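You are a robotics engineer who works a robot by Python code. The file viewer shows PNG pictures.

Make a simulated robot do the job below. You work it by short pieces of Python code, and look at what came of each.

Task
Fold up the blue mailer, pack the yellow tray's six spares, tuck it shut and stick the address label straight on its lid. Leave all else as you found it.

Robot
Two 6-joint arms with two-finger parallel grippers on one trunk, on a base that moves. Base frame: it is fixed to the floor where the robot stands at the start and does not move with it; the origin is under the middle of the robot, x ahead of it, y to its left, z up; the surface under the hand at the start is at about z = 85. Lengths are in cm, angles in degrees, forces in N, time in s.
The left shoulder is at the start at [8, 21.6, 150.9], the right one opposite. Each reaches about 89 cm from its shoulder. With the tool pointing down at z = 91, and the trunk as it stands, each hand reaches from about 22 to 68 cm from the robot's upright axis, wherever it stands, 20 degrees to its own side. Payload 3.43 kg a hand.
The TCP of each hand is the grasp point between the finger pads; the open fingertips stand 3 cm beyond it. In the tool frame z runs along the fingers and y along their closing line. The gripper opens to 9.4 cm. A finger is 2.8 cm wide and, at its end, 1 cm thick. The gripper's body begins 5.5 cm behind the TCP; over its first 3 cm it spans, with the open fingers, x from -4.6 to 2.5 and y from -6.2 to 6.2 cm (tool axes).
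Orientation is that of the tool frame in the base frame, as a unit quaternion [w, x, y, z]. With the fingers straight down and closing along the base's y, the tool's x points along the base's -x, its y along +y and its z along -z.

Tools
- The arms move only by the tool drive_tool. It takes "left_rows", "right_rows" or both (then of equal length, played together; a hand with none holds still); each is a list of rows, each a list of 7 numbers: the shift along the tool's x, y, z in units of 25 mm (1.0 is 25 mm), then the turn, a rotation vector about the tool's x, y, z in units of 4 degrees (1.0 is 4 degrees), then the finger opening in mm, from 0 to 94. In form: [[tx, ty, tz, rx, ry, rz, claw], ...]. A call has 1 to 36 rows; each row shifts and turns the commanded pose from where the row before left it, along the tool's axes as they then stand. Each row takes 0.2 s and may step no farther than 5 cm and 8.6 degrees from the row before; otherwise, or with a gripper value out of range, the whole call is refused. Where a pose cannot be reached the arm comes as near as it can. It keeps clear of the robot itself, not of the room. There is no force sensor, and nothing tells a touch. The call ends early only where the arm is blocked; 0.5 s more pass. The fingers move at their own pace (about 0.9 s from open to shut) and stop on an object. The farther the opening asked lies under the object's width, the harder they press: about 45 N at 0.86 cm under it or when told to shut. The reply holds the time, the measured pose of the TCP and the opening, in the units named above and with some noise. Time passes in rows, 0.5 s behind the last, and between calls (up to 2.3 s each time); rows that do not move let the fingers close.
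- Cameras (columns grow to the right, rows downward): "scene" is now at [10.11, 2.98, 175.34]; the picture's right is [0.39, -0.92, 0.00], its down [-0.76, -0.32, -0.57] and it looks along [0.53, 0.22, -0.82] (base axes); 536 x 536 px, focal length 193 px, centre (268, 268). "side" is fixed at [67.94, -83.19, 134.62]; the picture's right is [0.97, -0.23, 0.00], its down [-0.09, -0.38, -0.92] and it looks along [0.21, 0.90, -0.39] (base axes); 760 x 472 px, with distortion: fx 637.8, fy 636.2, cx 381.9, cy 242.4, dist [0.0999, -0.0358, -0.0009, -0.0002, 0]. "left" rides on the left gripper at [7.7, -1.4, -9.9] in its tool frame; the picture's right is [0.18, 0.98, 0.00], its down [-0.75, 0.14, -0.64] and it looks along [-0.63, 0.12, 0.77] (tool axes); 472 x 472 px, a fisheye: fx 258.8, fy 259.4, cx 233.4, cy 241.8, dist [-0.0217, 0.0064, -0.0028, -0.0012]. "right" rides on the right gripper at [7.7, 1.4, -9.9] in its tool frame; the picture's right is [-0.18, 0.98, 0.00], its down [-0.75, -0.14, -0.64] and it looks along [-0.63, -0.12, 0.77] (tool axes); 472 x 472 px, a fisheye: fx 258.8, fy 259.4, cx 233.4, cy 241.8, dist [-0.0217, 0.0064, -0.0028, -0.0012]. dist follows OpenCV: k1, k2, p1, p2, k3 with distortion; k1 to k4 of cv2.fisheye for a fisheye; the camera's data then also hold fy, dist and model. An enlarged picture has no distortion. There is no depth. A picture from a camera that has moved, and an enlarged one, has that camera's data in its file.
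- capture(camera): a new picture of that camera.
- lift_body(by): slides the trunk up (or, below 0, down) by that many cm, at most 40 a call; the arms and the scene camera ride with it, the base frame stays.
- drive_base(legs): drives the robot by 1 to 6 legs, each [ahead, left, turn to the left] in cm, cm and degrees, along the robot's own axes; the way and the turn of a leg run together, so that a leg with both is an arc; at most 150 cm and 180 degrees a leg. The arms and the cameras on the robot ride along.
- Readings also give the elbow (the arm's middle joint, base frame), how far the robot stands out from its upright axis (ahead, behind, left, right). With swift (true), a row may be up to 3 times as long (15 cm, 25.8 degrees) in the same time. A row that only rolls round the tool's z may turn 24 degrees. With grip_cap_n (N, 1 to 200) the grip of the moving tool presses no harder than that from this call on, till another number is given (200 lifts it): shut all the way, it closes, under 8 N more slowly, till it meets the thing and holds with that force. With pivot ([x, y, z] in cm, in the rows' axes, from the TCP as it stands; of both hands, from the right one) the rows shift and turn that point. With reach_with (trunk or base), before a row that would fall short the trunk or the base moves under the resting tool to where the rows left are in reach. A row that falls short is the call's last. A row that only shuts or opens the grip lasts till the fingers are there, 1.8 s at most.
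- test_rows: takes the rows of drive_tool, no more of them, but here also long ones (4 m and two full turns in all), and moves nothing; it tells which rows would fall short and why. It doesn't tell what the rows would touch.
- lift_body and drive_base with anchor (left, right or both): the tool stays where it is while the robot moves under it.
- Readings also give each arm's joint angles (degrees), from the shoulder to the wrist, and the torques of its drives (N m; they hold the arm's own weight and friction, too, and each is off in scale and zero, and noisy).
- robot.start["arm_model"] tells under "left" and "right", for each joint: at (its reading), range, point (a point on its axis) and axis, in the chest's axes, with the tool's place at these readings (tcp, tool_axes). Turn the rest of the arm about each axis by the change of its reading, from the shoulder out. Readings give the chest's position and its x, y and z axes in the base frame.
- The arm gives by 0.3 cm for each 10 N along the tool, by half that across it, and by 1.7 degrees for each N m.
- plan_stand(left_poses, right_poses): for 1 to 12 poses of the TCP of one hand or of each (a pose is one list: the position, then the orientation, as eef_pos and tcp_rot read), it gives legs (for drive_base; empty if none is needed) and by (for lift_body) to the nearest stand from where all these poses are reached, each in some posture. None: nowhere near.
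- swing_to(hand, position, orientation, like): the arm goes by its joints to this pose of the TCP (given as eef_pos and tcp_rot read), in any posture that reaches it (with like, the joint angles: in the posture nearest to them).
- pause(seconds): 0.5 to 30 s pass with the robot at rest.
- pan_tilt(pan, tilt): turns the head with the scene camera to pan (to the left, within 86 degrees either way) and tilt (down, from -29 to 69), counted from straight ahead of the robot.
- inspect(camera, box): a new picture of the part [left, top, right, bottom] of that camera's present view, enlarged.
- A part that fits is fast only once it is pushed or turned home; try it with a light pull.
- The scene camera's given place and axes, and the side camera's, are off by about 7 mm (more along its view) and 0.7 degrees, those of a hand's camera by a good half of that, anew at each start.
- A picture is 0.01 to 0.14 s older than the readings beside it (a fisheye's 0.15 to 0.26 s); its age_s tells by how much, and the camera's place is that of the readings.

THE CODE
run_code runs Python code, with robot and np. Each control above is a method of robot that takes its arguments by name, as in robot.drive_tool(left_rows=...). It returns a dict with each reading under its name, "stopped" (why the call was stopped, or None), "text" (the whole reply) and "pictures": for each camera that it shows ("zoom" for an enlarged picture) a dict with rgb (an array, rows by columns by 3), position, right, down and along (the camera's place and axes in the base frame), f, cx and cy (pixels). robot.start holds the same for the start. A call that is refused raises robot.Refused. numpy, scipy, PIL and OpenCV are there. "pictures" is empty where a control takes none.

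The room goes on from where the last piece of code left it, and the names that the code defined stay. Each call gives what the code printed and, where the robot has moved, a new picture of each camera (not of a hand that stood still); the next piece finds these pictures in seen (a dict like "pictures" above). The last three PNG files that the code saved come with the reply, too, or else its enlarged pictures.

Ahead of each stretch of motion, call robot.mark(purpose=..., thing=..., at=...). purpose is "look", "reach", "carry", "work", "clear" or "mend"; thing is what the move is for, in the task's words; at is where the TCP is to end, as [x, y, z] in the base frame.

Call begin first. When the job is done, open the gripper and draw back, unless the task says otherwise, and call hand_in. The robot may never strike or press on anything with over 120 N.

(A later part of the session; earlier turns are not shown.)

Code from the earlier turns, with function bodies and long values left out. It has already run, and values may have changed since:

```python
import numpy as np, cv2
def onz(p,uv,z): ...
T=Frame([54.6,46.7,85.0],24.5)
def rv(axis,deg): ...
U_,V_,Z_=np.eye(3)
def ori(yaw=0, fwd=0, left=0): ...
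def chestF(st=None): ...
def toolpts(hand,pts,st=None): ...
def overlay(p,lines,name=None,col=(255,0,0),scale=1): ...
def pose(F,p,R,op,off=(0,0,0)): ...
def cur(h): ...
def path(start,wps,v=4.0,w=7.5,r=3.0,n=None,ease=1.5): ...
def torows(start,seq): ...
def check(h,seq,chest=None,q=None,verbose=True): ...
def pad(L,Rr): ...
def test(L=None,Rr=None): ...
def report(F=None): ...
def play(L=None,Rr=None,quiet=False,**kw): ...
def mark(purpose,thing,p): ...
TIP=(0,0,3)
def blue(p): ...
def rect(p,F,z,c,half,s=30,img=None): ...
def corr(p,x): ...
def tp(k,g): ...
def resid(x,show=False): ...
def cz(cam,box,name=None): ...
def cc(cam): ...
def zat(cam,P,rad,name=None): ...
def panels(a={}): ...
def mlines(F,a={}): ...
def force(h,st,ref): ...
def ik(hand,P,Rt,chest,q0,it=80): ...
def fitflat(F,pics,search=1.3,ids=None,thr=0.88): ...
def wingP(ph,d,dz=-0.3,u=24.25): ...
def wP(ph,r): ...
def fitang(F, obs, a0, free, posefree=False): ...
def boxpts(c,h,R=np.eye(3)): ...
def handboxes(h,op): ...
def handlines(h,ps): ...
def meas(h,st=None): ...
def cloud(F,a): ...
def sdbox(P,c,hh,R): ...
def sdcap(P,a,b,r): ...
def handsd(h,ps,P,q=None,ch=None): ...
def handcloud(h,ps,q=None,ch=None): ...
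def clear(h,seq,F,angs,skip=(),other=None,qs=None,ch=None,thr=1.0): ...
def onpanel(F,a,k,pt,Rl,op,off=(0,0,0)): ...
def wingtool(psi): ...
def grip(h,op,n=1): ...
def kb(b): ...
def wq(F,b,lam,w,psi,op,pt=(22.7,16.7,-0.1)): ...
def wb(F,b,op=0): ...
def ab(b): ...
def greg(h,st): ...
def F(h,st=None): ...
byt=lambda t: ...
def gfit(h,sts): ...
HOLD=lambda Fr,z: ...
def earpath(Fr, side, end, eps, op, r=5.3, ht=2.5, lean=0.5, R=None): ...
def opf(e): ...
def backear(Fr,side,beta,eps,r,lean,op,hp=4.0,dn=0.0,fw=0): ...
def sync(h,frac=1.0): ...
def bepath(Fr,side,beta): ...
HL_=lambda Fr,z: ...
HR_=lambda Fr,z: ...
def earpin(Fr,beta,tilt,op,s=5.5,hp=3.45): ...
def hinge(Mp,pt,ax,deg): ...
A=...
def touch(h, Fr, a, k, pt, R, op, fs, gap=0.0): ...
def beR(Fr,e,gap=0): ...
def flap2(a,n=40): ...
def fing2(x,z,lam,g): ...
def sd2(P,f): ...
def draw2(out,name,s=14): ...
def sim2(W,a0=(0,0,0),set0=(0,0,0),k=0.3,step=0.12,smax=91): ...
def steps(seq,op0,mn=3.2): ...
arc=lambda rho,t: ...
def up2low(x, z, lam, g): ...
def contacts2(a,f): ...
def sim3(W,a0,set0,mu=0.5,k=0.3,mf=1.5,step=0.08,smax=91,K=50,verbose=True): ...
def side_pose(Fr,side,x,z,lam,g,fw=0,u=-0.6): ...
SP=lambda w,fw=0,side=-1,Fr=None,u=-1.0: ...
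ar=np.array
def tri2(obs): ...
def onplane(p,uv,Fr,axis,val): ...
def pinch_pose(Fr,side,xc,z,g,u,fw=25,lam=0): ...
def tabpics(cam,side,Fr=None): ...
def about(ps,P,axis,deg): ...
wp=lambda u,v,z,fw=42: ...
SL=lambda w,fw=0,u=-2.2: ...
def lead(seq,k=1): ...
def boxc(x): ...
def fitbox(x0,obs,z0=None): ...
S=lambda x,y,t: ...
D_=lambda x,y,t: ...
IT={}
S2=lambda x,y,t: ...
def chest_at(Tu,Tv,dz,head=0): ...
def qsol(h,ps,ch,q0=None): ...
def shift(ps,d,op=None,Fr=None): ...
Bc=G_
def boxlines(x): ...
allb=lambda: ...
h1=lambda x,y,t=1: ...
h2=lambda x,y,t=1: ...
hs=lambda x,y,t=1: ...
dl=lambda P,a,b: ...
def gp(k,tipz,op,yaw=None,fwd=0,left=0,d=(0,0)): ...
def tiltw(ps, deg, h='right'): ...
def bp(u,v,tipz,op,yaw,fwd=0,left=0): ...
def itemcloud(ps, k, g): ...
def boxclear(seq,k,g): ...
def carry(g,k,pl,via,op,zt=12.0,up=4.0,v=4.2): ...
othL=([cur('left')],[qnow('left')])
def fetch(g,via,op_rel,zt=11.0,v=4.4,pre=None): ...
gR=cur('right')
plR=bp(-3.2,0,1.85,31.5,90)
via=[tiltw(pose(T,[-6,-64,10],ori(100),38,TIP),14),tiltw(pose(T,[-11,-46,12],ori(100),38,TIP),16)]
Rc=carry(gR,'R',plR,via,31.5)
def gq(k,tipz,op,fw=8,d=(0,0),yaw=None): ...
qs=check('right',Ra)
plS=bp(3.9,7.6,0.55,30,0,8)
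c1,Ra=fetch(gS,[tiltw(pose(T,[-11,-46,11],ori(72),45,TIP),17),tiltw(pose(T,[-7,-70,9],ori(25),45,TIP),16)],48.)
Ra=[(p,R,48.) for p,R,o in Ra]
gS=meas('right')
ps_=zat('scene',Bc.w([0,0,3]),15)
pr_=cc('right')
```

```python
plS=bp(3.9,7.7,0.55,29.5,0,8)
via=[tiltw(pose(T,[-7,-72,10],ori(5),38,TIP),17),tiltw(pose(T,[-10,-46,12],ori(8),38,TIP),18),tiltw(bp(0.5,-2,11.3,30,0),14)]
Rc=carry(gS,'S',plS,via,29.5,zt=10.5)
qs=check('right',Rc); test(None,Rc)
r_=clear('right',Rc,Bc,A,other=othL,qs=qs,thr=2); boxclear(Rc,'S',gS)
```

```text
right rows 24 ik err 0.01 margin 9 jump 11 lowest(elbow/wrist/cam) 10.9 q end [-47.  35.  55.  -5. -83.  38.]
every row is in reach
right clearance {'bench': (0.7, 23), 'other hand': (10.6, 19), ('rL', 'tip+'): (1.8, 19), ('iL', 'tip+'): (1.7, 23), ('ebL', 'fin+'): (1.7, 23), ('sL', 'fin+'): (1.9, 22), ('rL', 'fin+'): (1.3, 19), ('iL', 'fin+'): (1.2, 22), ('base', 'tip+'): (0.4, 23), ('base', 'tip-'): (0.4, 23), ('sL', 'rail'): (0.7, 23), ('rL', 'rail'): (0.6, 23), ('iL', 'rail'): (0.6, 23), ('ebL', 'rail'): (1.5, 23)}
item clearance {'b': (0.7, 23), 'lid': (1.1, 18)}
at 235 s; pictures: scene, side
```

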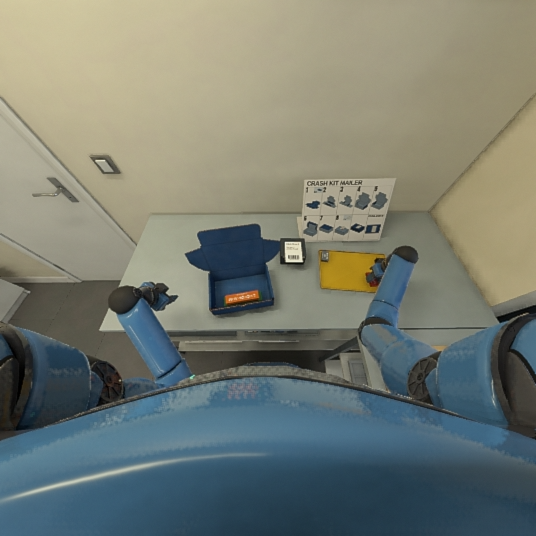

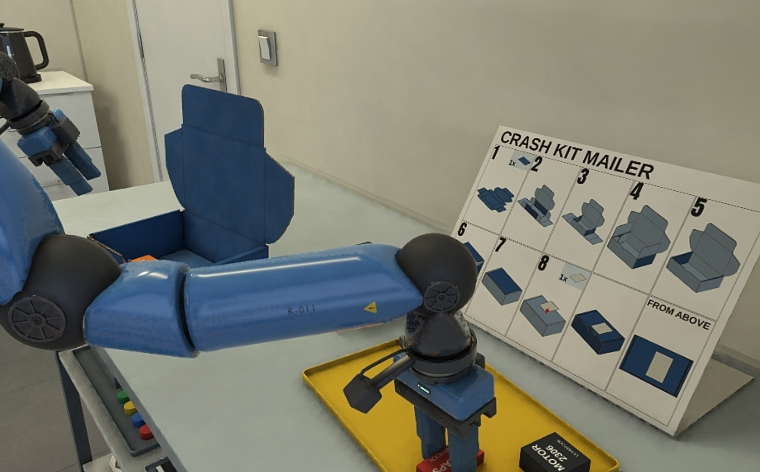

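```python
plS=bp(3.6,7.7,0.55,29.5,0,8)
Rc=carry(gS,'S',plS,via,29.5,zt=10.5)
mark('carry','red straps box',Rc[-1])
play(None,Rc); print(F('right'), Bc.l(toolpts('right',[[0,0,3]])))
pr_=cc('right'); overlay(pr_,mlines(Bc,A),'b.png',scale=2)
```

```text
left at [-15.24  -0.22  14.57] meas-cmd [ 0.15 -0.18 -0.04] rot err 0.1 open 3.81 tq [0.1, 4.63, 0.29, 5.09, 0.35, 0.55, -0.09]
right at [ -6.51 -18.16   3.98] meas-cmd [ 0.18 -0.22  0.15] rot err 0.1 open 3.28 tq [0.87, 19.82, -0.92, 5.82, 0.0, -0.23, 0.15]
t 239.8 chest z 140.95
[ 0.77 -0.29  0.25] [[3.74 7.45 0.7 ]]
at 240 s; pictures: scene, right, side, b.png
```

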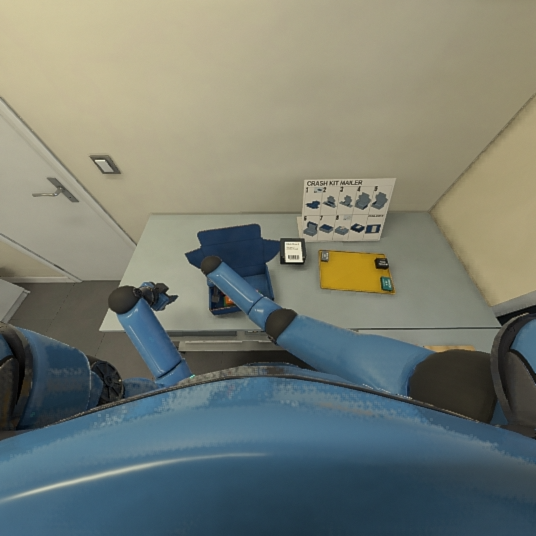

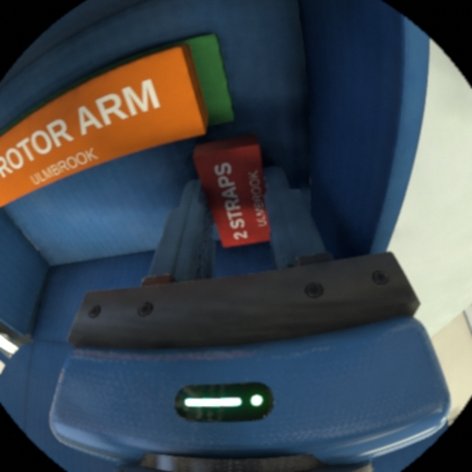

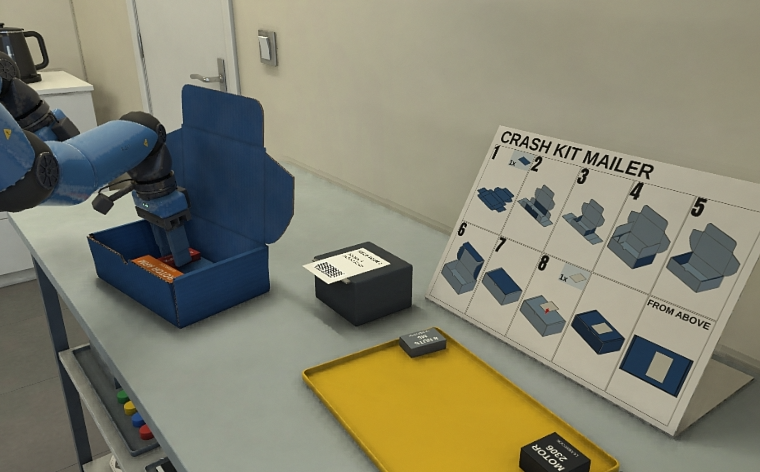

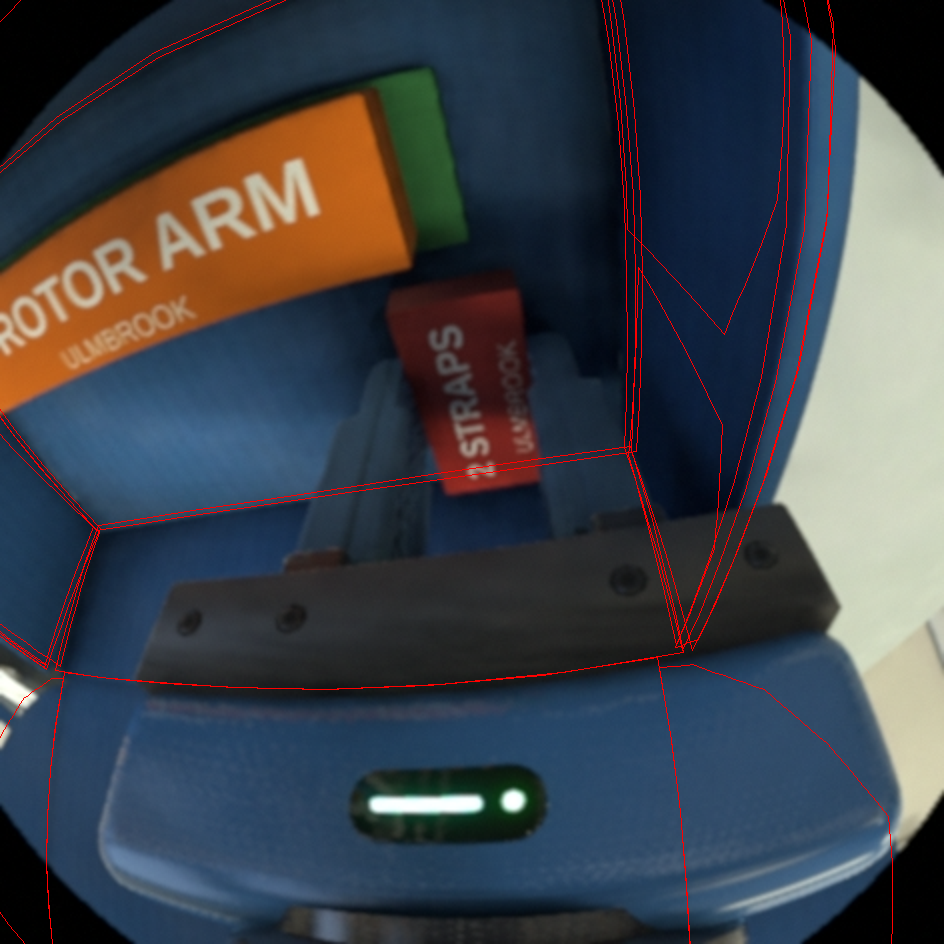

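```python
def side_d(k,s): x=IT[k]; return tuple(s*np.array([-np.sin(np.radians(x[2])),np.cos(np.radians(x[2]))]))
def hookgrasp(k,sg,op):   # sg: side (item's +y) toward which it is eased
    W=IT[k][4]; o0=sg*(op/20-W/2-0.3)
    return [gq(k,1.5,op,0,side_d(k,o0)),gq(k,1.45,op,0,side_d(k,o0+sg*0.95)),gq(k,0.85,op,0,side_d(k,o0+sg*1.05))]
IT['D'][4]=3.95; IT['D'][1]=-91.56
hg=hookgrasp('D',1,54)
c1,Ra=fetch(hg[0],[tiltw(bp(0.5,-2,11.3,41,0),14),tiltw(pose(T,[-10,-46,11.5],ori(3),45,TIP),18),tiltw(pose(T,[-8,-74,9],ori(-8),45,TIP),16)],41.)
Ra+=path(hg[0],hg[1:],v=0.55,r=0.15,ease=1)
qs=check('right',Ra); test(None,Ra); r_=clear('right',Ra,Bc,A,other=othL,qs=qs,thr=1.0)
mark('clear','red straps box',Ra[3]); play(None,[c1],quiet=True)
mark('reach','teal driver box',hg[-1])
play(None,Ra+[(hg[-1][0],hg[-1][1],36.)]); print(F('right'))
gD=meas('right')
ps_=zat('scene',Bc.w([0,0,3]),15); overlay(ps_,mlines(Bc,A),'a.png')
pr_=cc('right'); overlay(pr_,boxlines(IT['D'])+boxlines(IT['M']),'b.png',scale=2)
```

```text
right rows 28 ik err 0.01 margin 9 jump 12 lowest(elbow/wrist/cam) 12.2 q end [ 37.  29.  65.  -0. -94. -24.]
every row is in reach
right clearance {('rL', 'fin+'): (0.7, 0), ('iL', 'fin+'): (0.7, 0), 'bench': (0.8, 27), 'other hand': (10.7, 1)}
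left at [-15.24  -0.23  14.56] meas-cmd [ 0.15 -0.19 -0.05] rot err 0.1 open 3.81 tq [0.27, 5.07, -0.16, 5.42, 0.41, 0.53, -0.1]
right at [ -4.85 -90.31   4.14] meas-cmd [-0.1  -0.19  0.29] rot err 0.2 open 3.9 tq [1.25, 18.83, -0.99, 6.2, 0.04, -0.28, 0.18]
t 247.1 chest z 140.95
[-0.24 -0.34 -0.48]
at 247 s; pictures: scene, right, side, a.png, b.png
```

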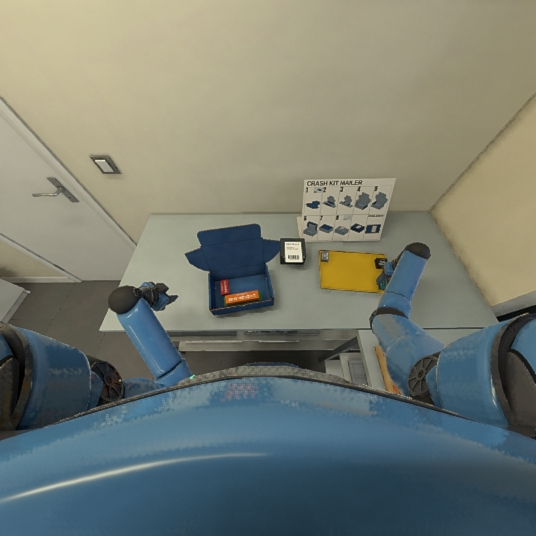

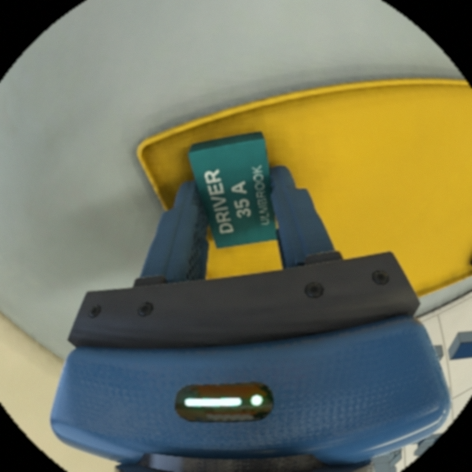

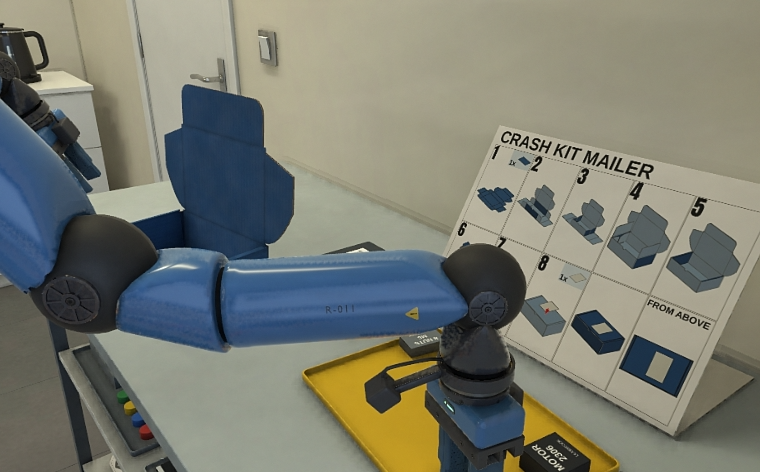

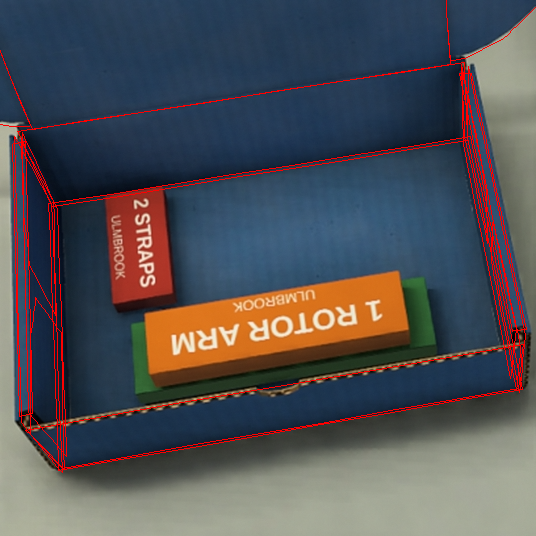

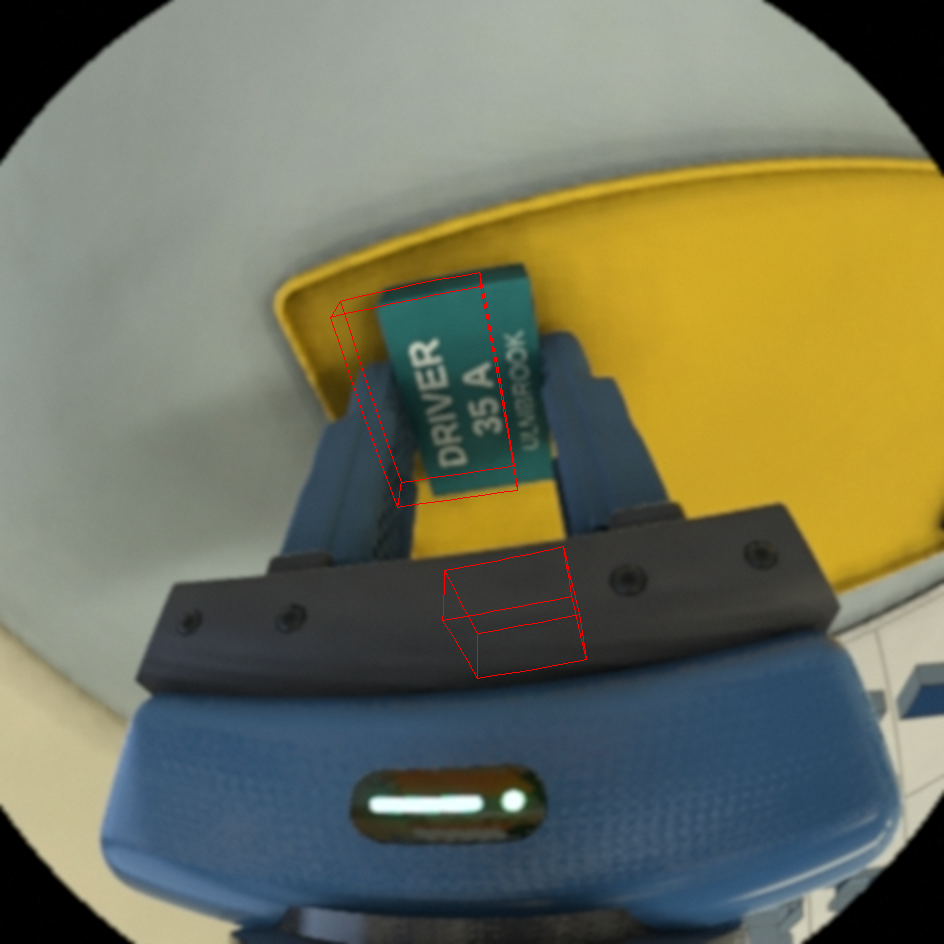

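```python
x=T.l(gD[0]); IT['D'][0]=x[0]-0.25; IT['D'][1]=x[1]+0.05
plD=bp(3.75,2.25,0.5,36,0,0)
via=[tiltw(pose(T,[-8,-75,10],ori(-6),38,TIP),17),tiltw(pose(T,[-10,-46,12],ori(4),38,TIP),18),tiltw(bp(0.5,-5,11.3,30,0),14)]
Rc=carry(gD,'D',plD,via,36.,zt=10.0)
qs=check('right',Rc); test(None,Rc)
r_=clear('right',Rc,Bc,A,other=othL,qs=qs,thr=1.5); boxclear(Rc,'D',gD)
mark('carry','teal driver box',Rc[-1])
play(None,Rc); print(F('right'), Bc.l(toolpts('right',[[0,0,3]])))
```

```text
right rows 23 ik err 0.01 margin 9 jump 13 lowest(elbow/wrist/cam) 12.2 q end [-40.  33.  57.   0. -90.  31.]
every row is in reach
right clearance {'bench': (0.8, 22), 'other hand': (15.4, 22), ('lid', 'plug'): (0.6, 22), ('base', 'tip+'): (0.5, 22), ('base', 'tip-'): (0.5, 22)}
item clearance {'b': (1.2, 21), 'lid': (1.8, 17)}
left at [-15.25  -0.21  14.57] meas-cmd [ 0.14 -0.17 -0.04] rot err 0.1 open 3.81 tq [0.18, 4.55, -0.06, 5.22, 0.36, 0.59, -0.08]
right at [ -5.08 -23.32   4.02] meas-cmd [ 0.13 -0.11  0.21] rot err 0.2 open 3.87 tq [1.37, 18.42, -0.97, 5.09, -0.07, 0.0, 0.19]
t 252.5 chest z 140.96
[-0.96 -0.74  3.74] [[3.85 2.13 0.71]]
at 253 s; pictures: scene, right, side
```

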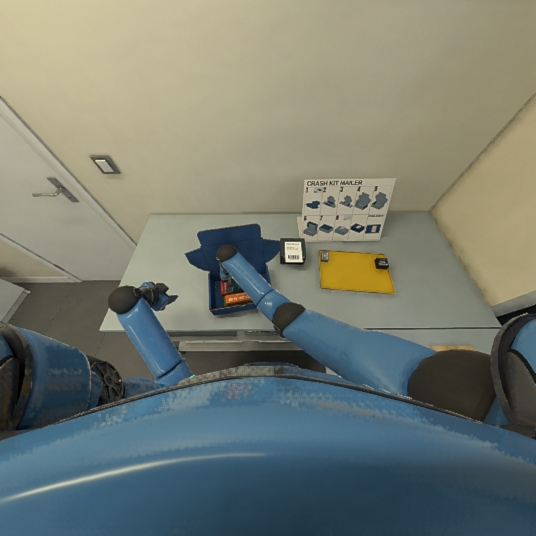

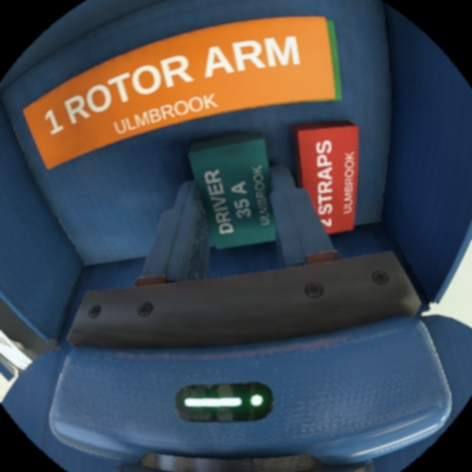

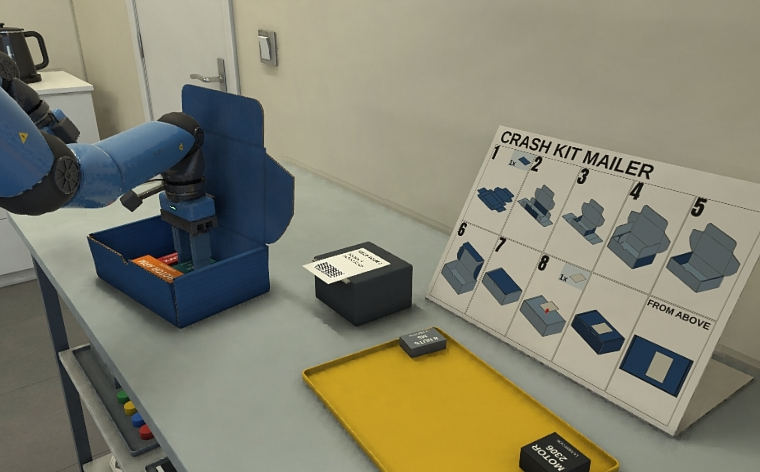

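```python
def hookgrasp(k,sg,op,n=1.3):
    W=IT[k][4]; o0=sg*(op/20-W/2-0.35)
    return [gq(k,1.4,op,0,side_d(k,o0)),gq(k,1.35,op,0,side_d(k,o0+sg*n)),gq(k,0.75,op,0,side_d(k,o0+sg*(n+0.1)))]
hg=[shift(g,[0,0.12,0]) for g in hookgrasp('N',-1,50)]
c1,Ra=fetch(hg[0],[tiltw(bp(0.5,-5,11.3,41,0),14),tiltw(pose(T,[-9.5,-46,11.5],ori(3),45,TIP),18),tiltw(pose(T,[-3,-62,9.5],ori(-6),45,TIP),15)],46.)
Ra+=path(hg[0],hg[1:],v=0.6,r=0.15,ease=1)
qs=check('right',Ra); test(None,Ra); r_=clear('right',Ra,Bc,A,other=othL,qs=qs,thr=1.0)
mark('clear','teal driver box',Ra[3]); play(None,[c1],quiet=True)
mark('reach','grey nuts box',hg[-1])
play(None,Ra+[(hg[-1][0],hg[-1][1],31.5)]); print(F('right'))
gN=meas('right')
ps_=zat('scene',Bc.w([0,0,3]),15); overlay(ps_,mlines(Bc,A),'a.png')
pr_=cc('right'); overlay(pr_,boxlines(IT['N']),'b.png',scale=2)
```

```text
right rows 25 ik err 0.01 margin 9 jump 17 lowest(elbow/wrist/cam) 12.2 q end [  9.  41.  44.  -0. -85.   3.]
every row is in reach
right clearance {('lid', 'plug'): (0.8, 0), 'bench': (0.8, 24), 'other hand': (15.5, 0)}
left at [-15.23  -0.22  14.56] meas-cmd [ 0.16 -0.18 -0.05] rot err 0.1 open 3.81 tq [0.31, 4.85, -0.23, 5.27, 0.39, 0.59, -0.11]
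right at [ 10.03 -68.13   3.9 ] meas-cmd [ 0.08 -0.25  0.15] rot err 0.2 open 3.53 tq [1.53, 20.53, -0.92, 5.19, 0.05, -0.37, 0.14]
t 259.8 chest z 140.95
[ 0.42 -0.13  1.37]
at 260 s; pictures: scene, right, side, a.png, b.png
```

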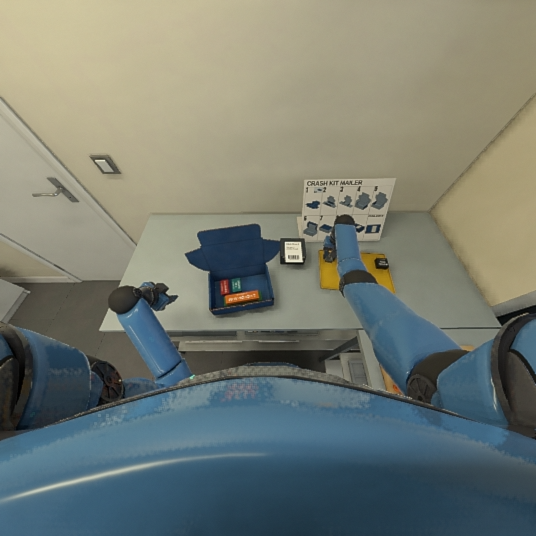

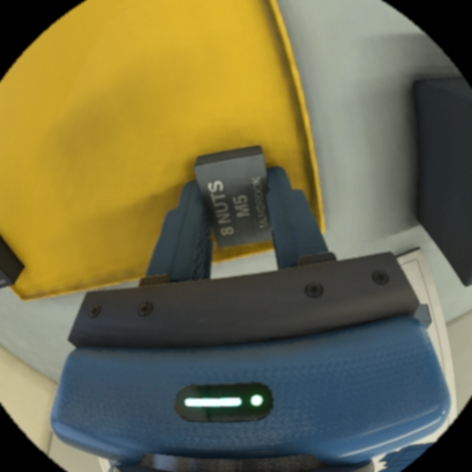

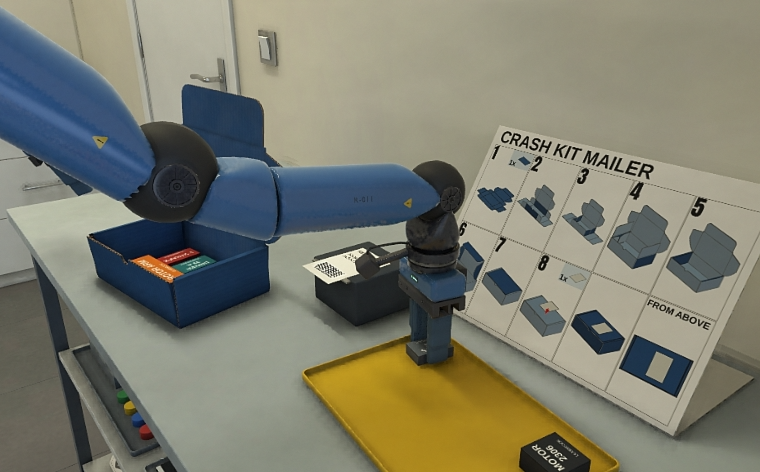

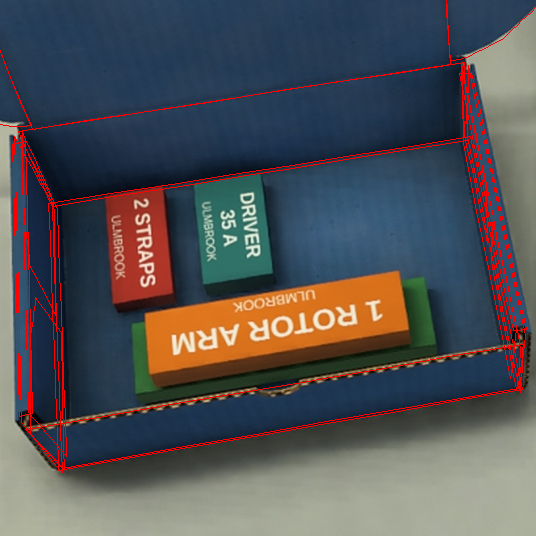

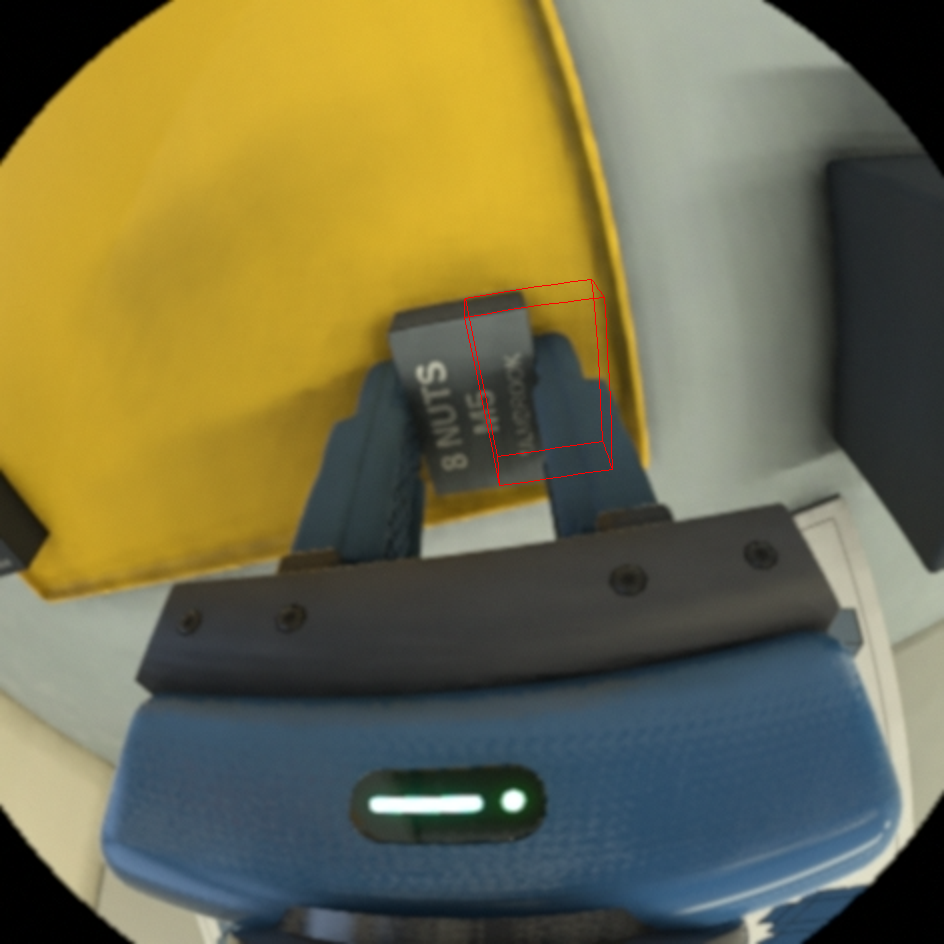

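```python
x=T.l(gN[0]); IT['N'][0]=x[0]; IT['N'][1]=x[1]
plN=bp(3.5,-3.1,0.3,31.5,0,0)
via=[tiltw(pose(T,[-2,-62,10.5],ori(-5),38,TIP),15),tiltw(pose(T,[-9.5,-46,12],ori(4),38,TIP),18),tiltw(bp(0.5,-8,11.3,30,0),14)]
Rc=carry(gN,'N',plN,via,31.5,zt=10.0)
qs=check('right',Rc); test(None,Rc)
r_=clear('right',Rc,Bc,A,other=othL,qs=qs,thr=1.5); boxclear(Rc,'N',gN)
mark('carry','grey nuts box',Rc[-1])
play(None,Rc); print(F('right'), Bc.l(toolpts('right',[[0,0,3]])))
x=IT['M']
for ln in (0,10,15,20):
    g=pose(T,[x[0],x[1],1.1],rv(Z_,x[2]-90)@ori(90,0,-ln),62,TIP); pl=bp(2.9,-8.2,0.7,46,90,0,-ln)
    print(ln,qsol('right',g,chestF())[1:],qsol('right',pl,chestF())[1:]); clear('right',[pl],Bc,A,thr=1.5)
```

```text
right rows 19 ik err 0.01 margin 9 jump 18 lowest(elbow/wrist/cam) 12.0 q end [-35.  28.  66.   0. -94.  26.]
every row is in reach
right clearance {'bench': (0.6, 18), 'other hand': (20.5, 18), ('lid', 'plug'): (0.8, 18), ('base', 'tip+'): (0.3, 18), ('base', 'tip-'): (0.3, 18)}
item clearance {'b': (1.8, 18)}
left at [-15.24  -0.21  14.56] meas-cmd [ 0.15 -0.17 -0.05] rot err 0.1 open 3.81 tq [0.41, 4.97, -0.19, 5.11, 0.43, 0.6, -0.04]
right at [ -4.54 -28.61   3.81] meas-cmd [ 0.01 -0.08  0.2 ] rot err 0.2 open 3.53 tq [1.52, 17.86, -0.88, 6.53, 0.06, -0.34, 0.12]
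t 264.1 chest z 140.95
[ 0.43  0.27 -0.78] [[ 3.5  -3.19  0.5 ]]
0 (3.1499983969555045, 0.0) (0.00040295469098268835, 17.54969437881809)
right clearance {('base', 'tip+'): (0.7, 0), ('base', 'tip-'): (0.7, 0), ('lid', 'rail'): (0.7, 0), ('lid', 'house'): (0.8, 0), ('wR', 'rail'): (1.2, 0), ('wR', 'house'): (1.2, 0), 'bench': (1.0, 0)}
10 (0.20591847653916476, 0.0) (0.00016204835119186363, 15.70767677140806)
right clearance {('base', 'tip+'): (0.5, 0), ('base', 'tip-'): (0.5, 0), ('b', 'rail'): (1.1, 0), ('lid', 'rail'): (0.7, 0), ('lid', 'house'): (0.7, 0), 'bench': (0.8, 0)}
15 (0.008795962575218337, 11.594922830225258) (0.00010379940471456629, 15.044464610937624)
right clearance {('base', 'tip+'): (0.4, 0), ('base', 'tip-'): (0.4, 0), ('b', 'rail'): (0.8, 0), ('lid', 'rail'): (0.7, 0), ('lid', 'house'): (0.7, 0), 'bench': (0.6, 0)}
20 (0.007237710213557795, 15.689399033178312) (0.0001952728346158991, 14.600068460223397)
right clearance {('base', 'tip+'): (0.3, 0), ('base', 'tip-'): (0.3, 0), ('b', 'rail'): (0.6, 0), ('lid', 'rail'): (0.6, 0), ('lid', 'house'): (0.6, 0), 'bench': (0.5, 0)}
at 264 s; pictures: scene, right, side
```

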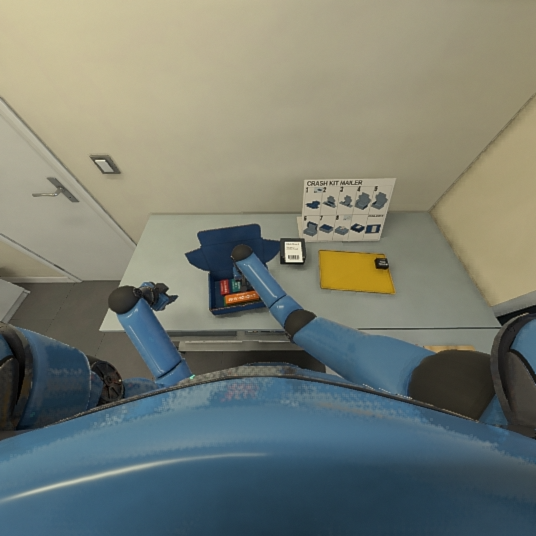

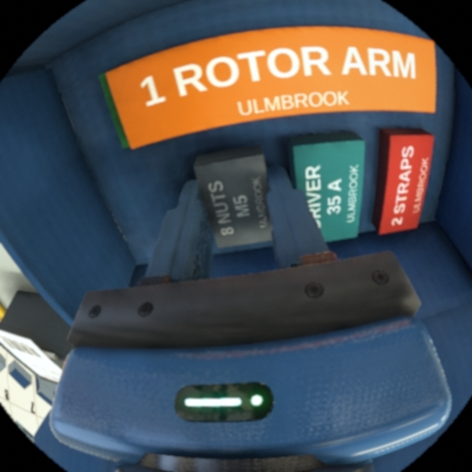

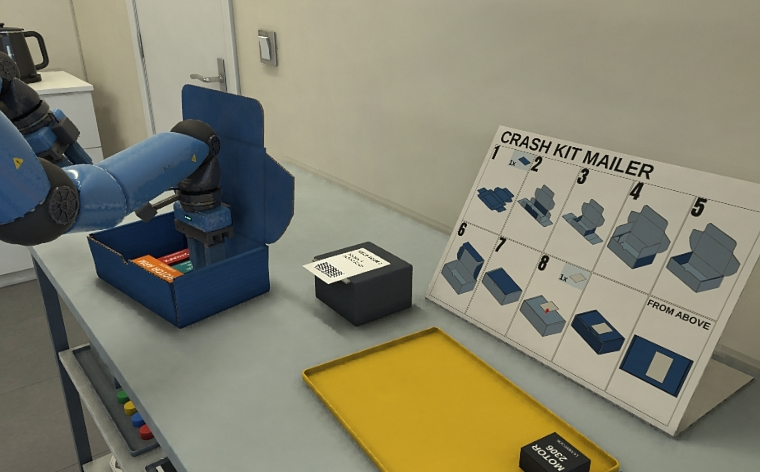

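```python
print(cur('right'), cur('left'))
```

```text
(array([62.29, 18.85, 88.61]), array([[-0.83, -0.56,  0.  ],
       [-0.56,  0.83,  0.  ],
       [ 0.  , -0.  , -1.  ]]), np.float64(31.5)) (array([40.61, 40.28, 99.61]), array([[-0.89,  0.2 ,  0.42],
       [ 0.3 ,  0.93,  0.19],
       [-0.35,  0.3 , -0.89]]), 38.0)
at 264 s; pictures: none, as the robot has not moved
```

```python
p=cc('scene'); from PIL import Image
Image.fromarray(p['rgb']).resize((1072,1072)).save('s0.png')
p=cc('side'); Image.fromarray(p['rgb']).save('s1.png')
p=cc('right'); Image.fromarray(p['rgb']).save('s2.png')
```

```text
at 264 s; pictures: s0.png, s1.png, s2.png
```

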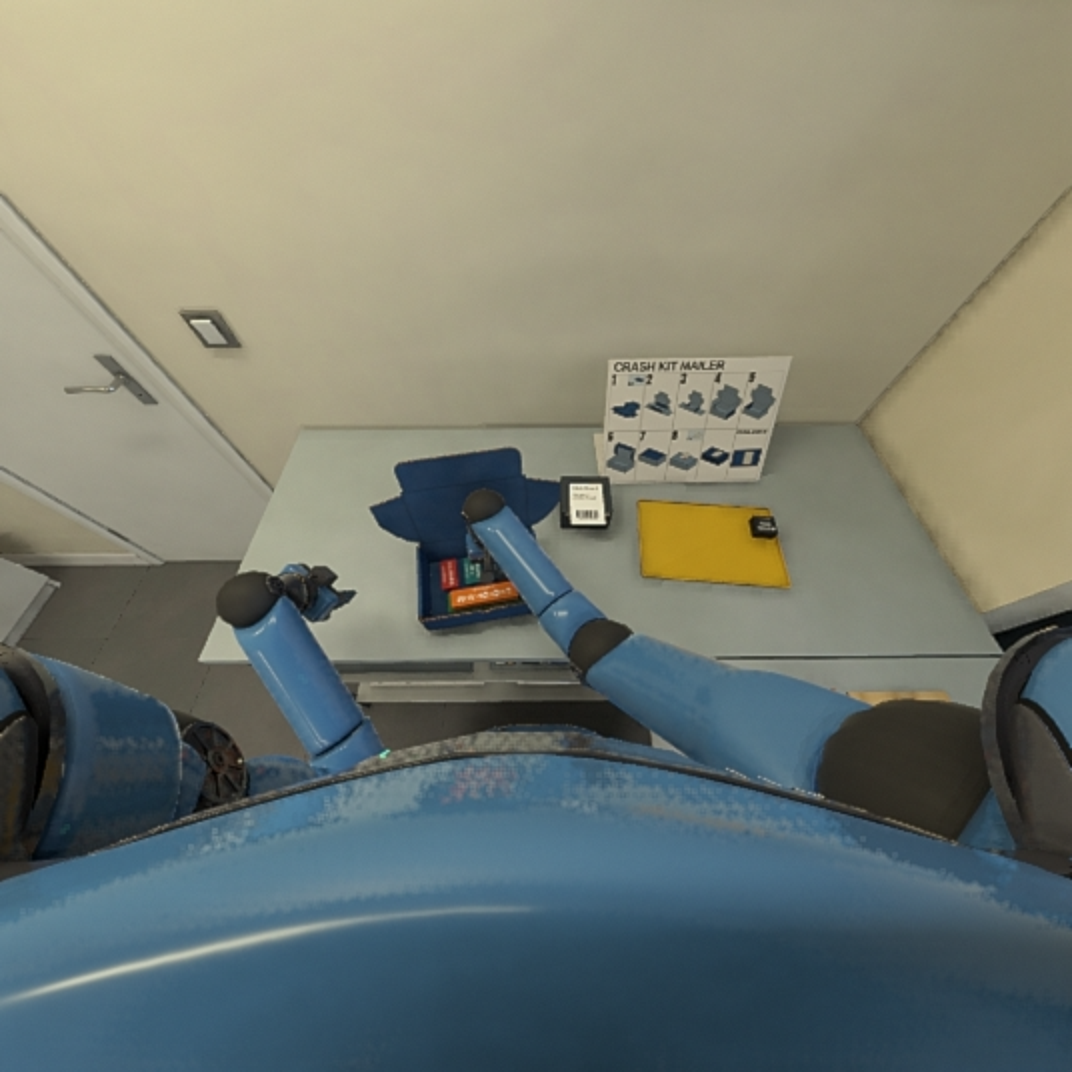

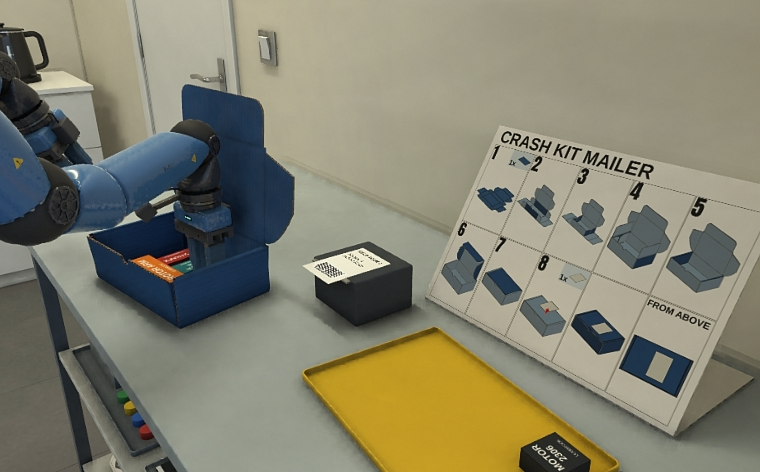

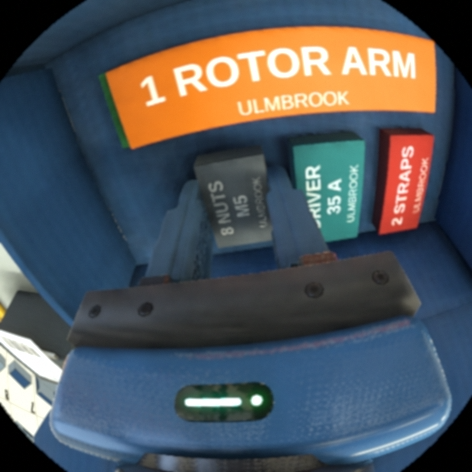

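```python
ln=18
g=pose(T,[5.39,-92.66,1.15],rv(Z_,83.5-90)@ori(90,0,-ln),62,TIP)
via=[tiltw(pose(T,[-10,-46,12],ori(25,0),62,TIP),16), tiltw(pose(T,[-2,-72,10],ori(65,0,-8),62,TIP),10)]
c1,s=fetch(g,via,41)
qs=check('right',s)
clear('right',s,Bc,A,qs=qs)
test(None,s)
print(len(s))
for i,(ps,q) in enumerate(zip(s,qs)):
    print(i,T.l(ps[0]+ps[1]@TIP).round(1),ps[2],q.round(0))
zat('side',T.w([5.39,-92.66,2]),7,'z1.png'); zat('scene',T.w([5.39,-92.66,2]),10,'z2.png')
```

```text
right rows 23 ik err 0.01 margin 4 jump 16 lowest(elbow/wrist/cam) 13.0 q end [  27.   48.   28.  -18.  -71. -105.]
right clearance {'bench': (0.7, 22)}
every row is in reach
23
0 [ -4.6 -28.5   2. ] 41 [-35.  28.  69.   0. -96.  26.]
1 [ -4.4 -28.5   5.9] 41 [ -35.   27.   78.    0. -102.   26.]
2 [ -4.4 -28.9  10.1] 41 [ -35.   24.   88.   -0. -106.   25.]
3 [ -5.4 -32.6  11.3] 41 [ -33.   19.   99.   -1. -108.   19.]
4 [ -6.6 -36.6  11.5] 41 [ -29.   14.  107.   -1. -109.   12.]
5 [ -7.8 -40.7  11.8] 41 [ -25.    8.  114.   -1. -109.    4.]
6 [ -8.8 -44.8  12. ] 62.0 [ -20.    4.  120.   -0. -109.   -4.]
7 [ -8.3 -49.1  11.8] 62.0 [ -14.    3.  121.   -0. -110.  -16.]
8 [ -7.1 -53.2  11.5] 62.0 [  -8.    5.  119.   -1. -111.  -28.]
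9 [ -5.9 -57.4  11.2] 62.0 [  -3.    6.  116.   -2. -111.  -40.]
10 [ -4.6 -61.6  10.8] 62.0 [   2.    8.  113.   -4. -110.  -52.]
11 [ -3.4 -65.8  10.5] 62.0 [   6.   11.  109.   -6. -109.  -64.]
12 [ -2.2 -70.   10.2] 62.0 [  10.   13.  105.   -8. -107.  -74.]
13 [ -0.8 -74.1   9.8] 62.0 [  14.   16.   99.   -9. -104.  -83.]
14 [  0.5 -78.1   9.2] 62.0 [  17.   20.   92.  -11. -102.  -90.]
15 [  1.9 -82.2   8.6] 62.0 [ 20.  25.  84. -12. -98. -97.]
16 [  3.3 -86.2   8.1] 62.0 [  23.   30.   74.  -14.  -94. -102.]
17 [  4.7 -90.3   7.5] 62.0 [  25.   36.   62.  -16.  -88. -107.]
18 [  5.5 -92.7   5.2] 62.0 [  27.   43.   46.  -17.  -81. -108.]
19 [  5.4 -92.7   3.8] 62.0 [  27.   45.   39.  -17.  -78. -107.]
20 [  5.4 -92.7   3.1] 62.0 [  27.   46.   37.  -17.  -77. -107.]
21 [  5.4 -92.7   1.8] 62.0 [  27.   47.   31.  -18.  -73. -106.]
22 [  5.4 -92.7   1.2] 62.0 [  27.   48.   28.  -18.  -71. -105.]
at 264 s; pictures: scene, side, z1.png, z2.png
```

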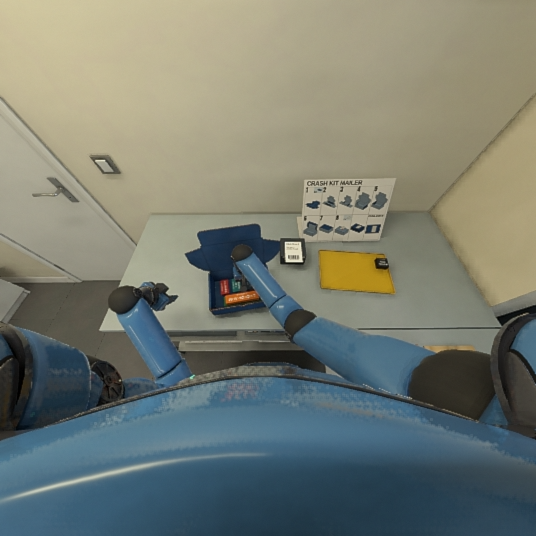

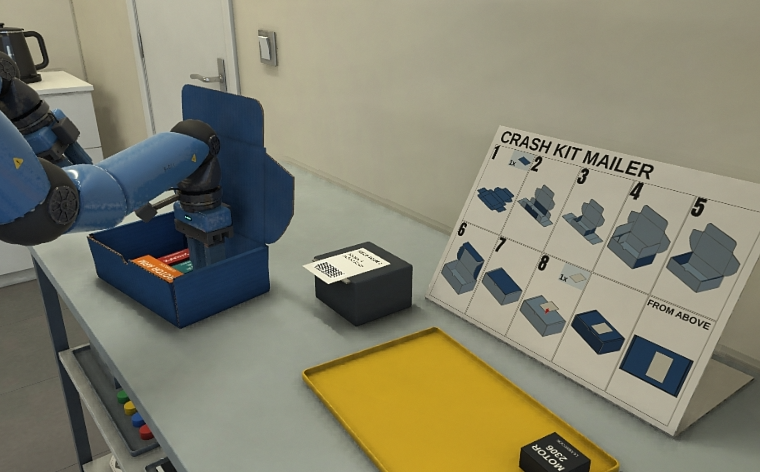

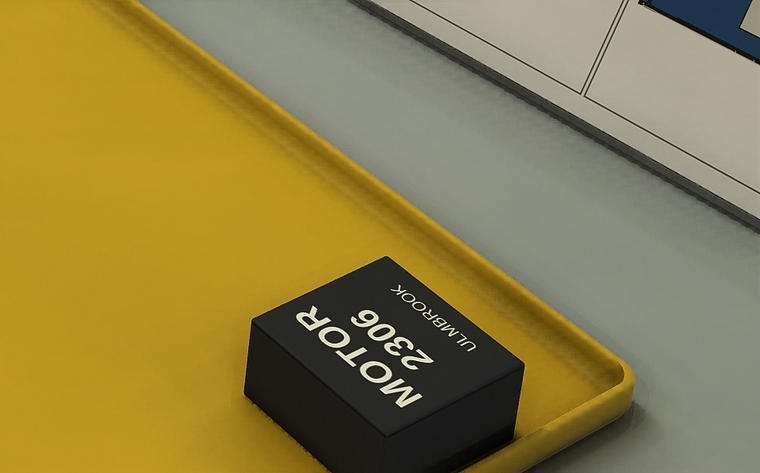

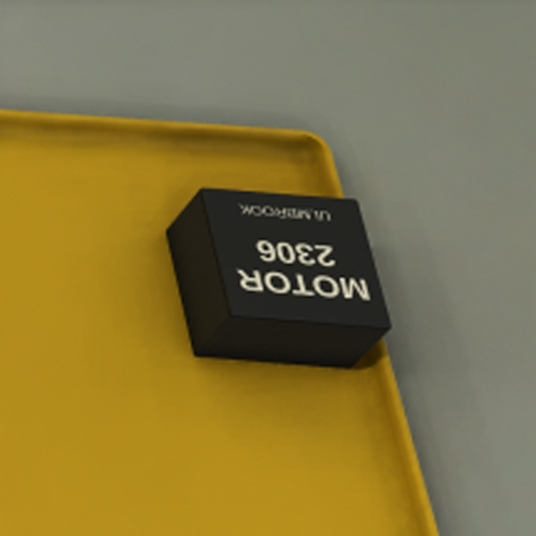

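```python
g=pose(T,[5.39,-92.66,1.2],rv(Z_,83.5-90)@ori(90,0,-ln),66,TIP)
via=[tiltw(pose(T,[-10,-46,12],ori(25,0),66,TIP),19), tiltw(pose(T,[-2,-72,10],ori(65,0,-8),66,TIP),11)]
c1,s=fetch(g,via,41)
qs=check('right',s); clear('right',s,Bc,A,qs=qs)
k=[i for i,ps in enumerate(s) if abs(T.l(ps[0]+ps[1]@TIP)[2]-3.8)<0.05][-1]; print(k,len(s))
mark('clear','nuts spare',s[2]); play(None,[c1],quiet=True)
mark('reach','motor spare',g); play(None,s[:k+1])
rest=s[k+1:]
pM=cc('right')
cs=boxc(IT['M']); C=np.array(list(cs.values()))
overlay(pM,[C[[0,2,6,4,0]],C[[1,3,7,5,1]]],'o1.png',scale=2)
```

```text
right rows 23 ik err 0.01 margin 6 jump 16 lowest(elbow/wrist/cam) 12.8 q end [  27.   48.   28.  -18.  -71. -105.]
right clearance {'bench': (0.8, 22)}
19 23
left at [-15.24  -0.22  14.56] meas-cmd [ 0.15 -0.18 -0.05] rot err 0.1 open 3.81 tq [-0.29, 4.93, -0.27, 5.26, 0.45, 0.59, -0.15]
right at [  5.5  -91.87   6.54] meas-cmd [ 0.   -0.13 -0.11] rot err 0.2 open 6.61 tq [1.4, 22.48, -0.7, 6.0, -0.36, -0.23, 0.19]
t 270.1 chest z 140.95
at 270 s; pictures: scene, right, side, o1.png
```

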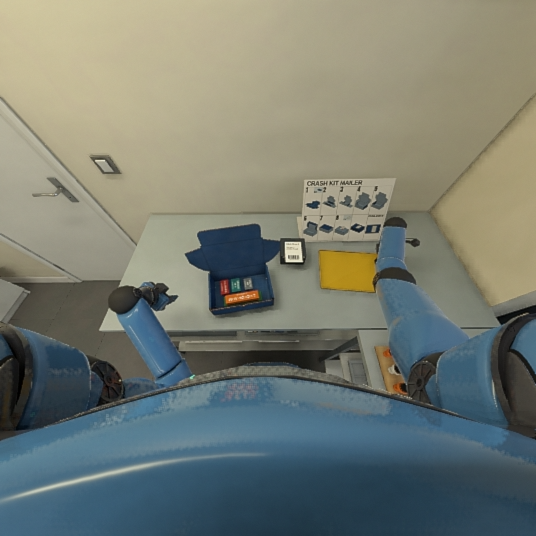

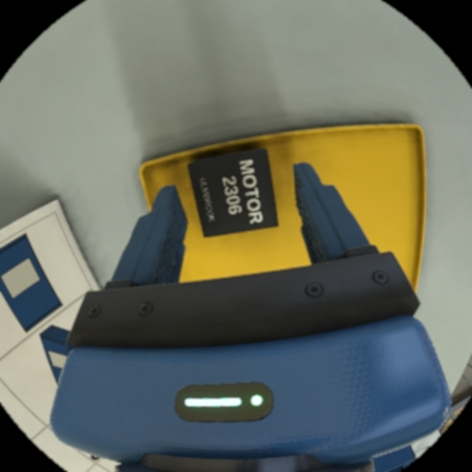

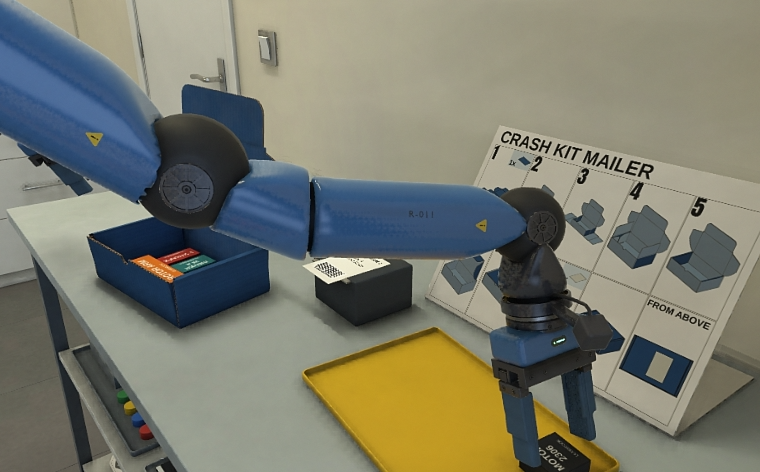

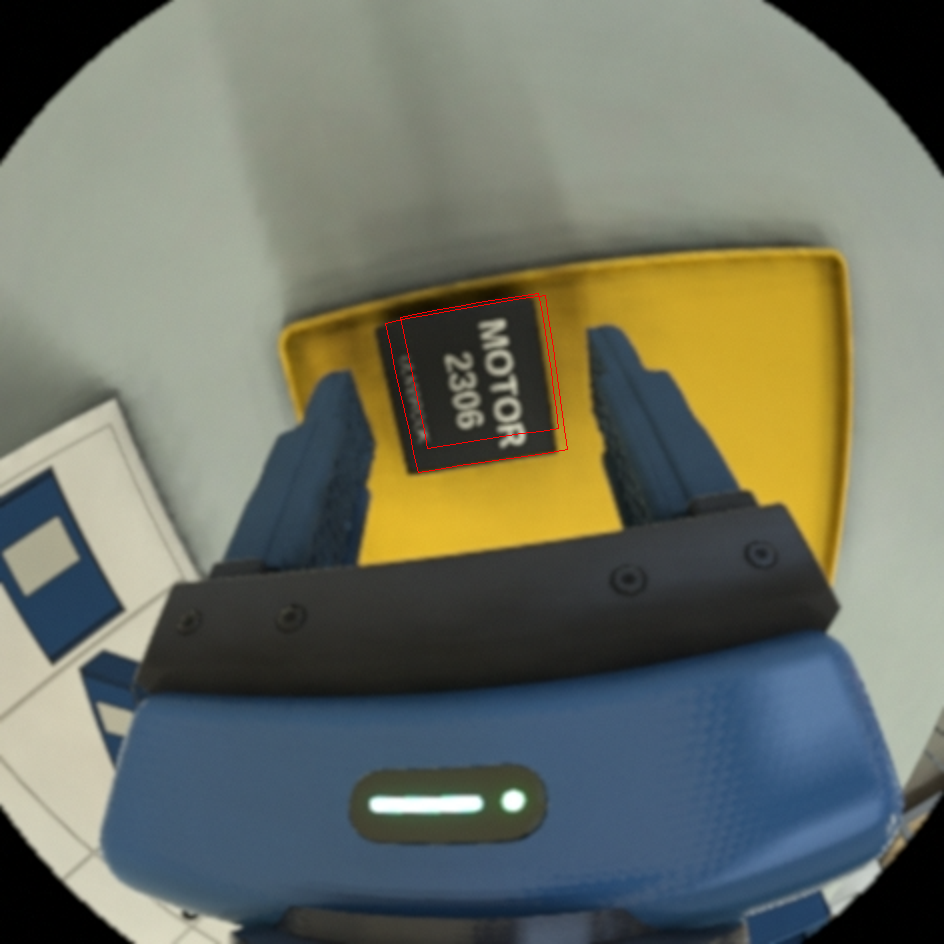

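```python
cor=[T.l(onz(pM,ar(uv)/2,85+3.14)) for uv in [(376,325),(534,295),(557,452),(408,474)]]
print(np.round(cor,2),np.mean(cor,0))
IT['M'][:2]=np.mean(cor,0)[:2]
g=pose(T,[IT['M'][0],IT['M'][1]+0.2,1.3],rv(Z_,83.5-90)@ori(90,0,-ln),66,TIP)
pl=bp(3.1,-8.1,0.68,45,90,0,-ln)
pS=zat('scene',Bc.w([0,0,2]),17)
sq=Bc.w(ar([[3.1+a*2.45,-8.3+b*2.45,0] for a,b in((1,1),(1,-1),(-1,-1),(-1,1),(1,1))]))
overlay(pS,mlines(Bc,A)+[sq],'o1.png',scale=2)
for nm,(u,v,lu,lv,z) in {'R':(-3.2,-0.2,3.49,13.9,3.3),'N':(3.5,-3.2,5.5,3.5,1.45)}.items(): pass
print(A)
```

```text
[[  7.83 -95.4    3.14]
 [  3.01 -94.9    3.14]
 [  3.57 -89.94   3.14]
 [  8.43 -90.51   3.14]] [  5.71 -92.69   3.14]
{'b': 85.5, 'lid': np.float64(-2.125471546056752), 'wL': np.float64(-3.7711863860038646), 'f': np.float64(85.4815598193802), 'efR': 90, 'efL': 92, 'ebL': 90, 'ebR': 90, 'sR': 89, 'rR': 83, 'iR': 97, 'iL': 97, 'sL': 89, 'rL': 83, 'wR': np.float64(0.5979477571939441)}
at 270 s; pictures: o1.png
```

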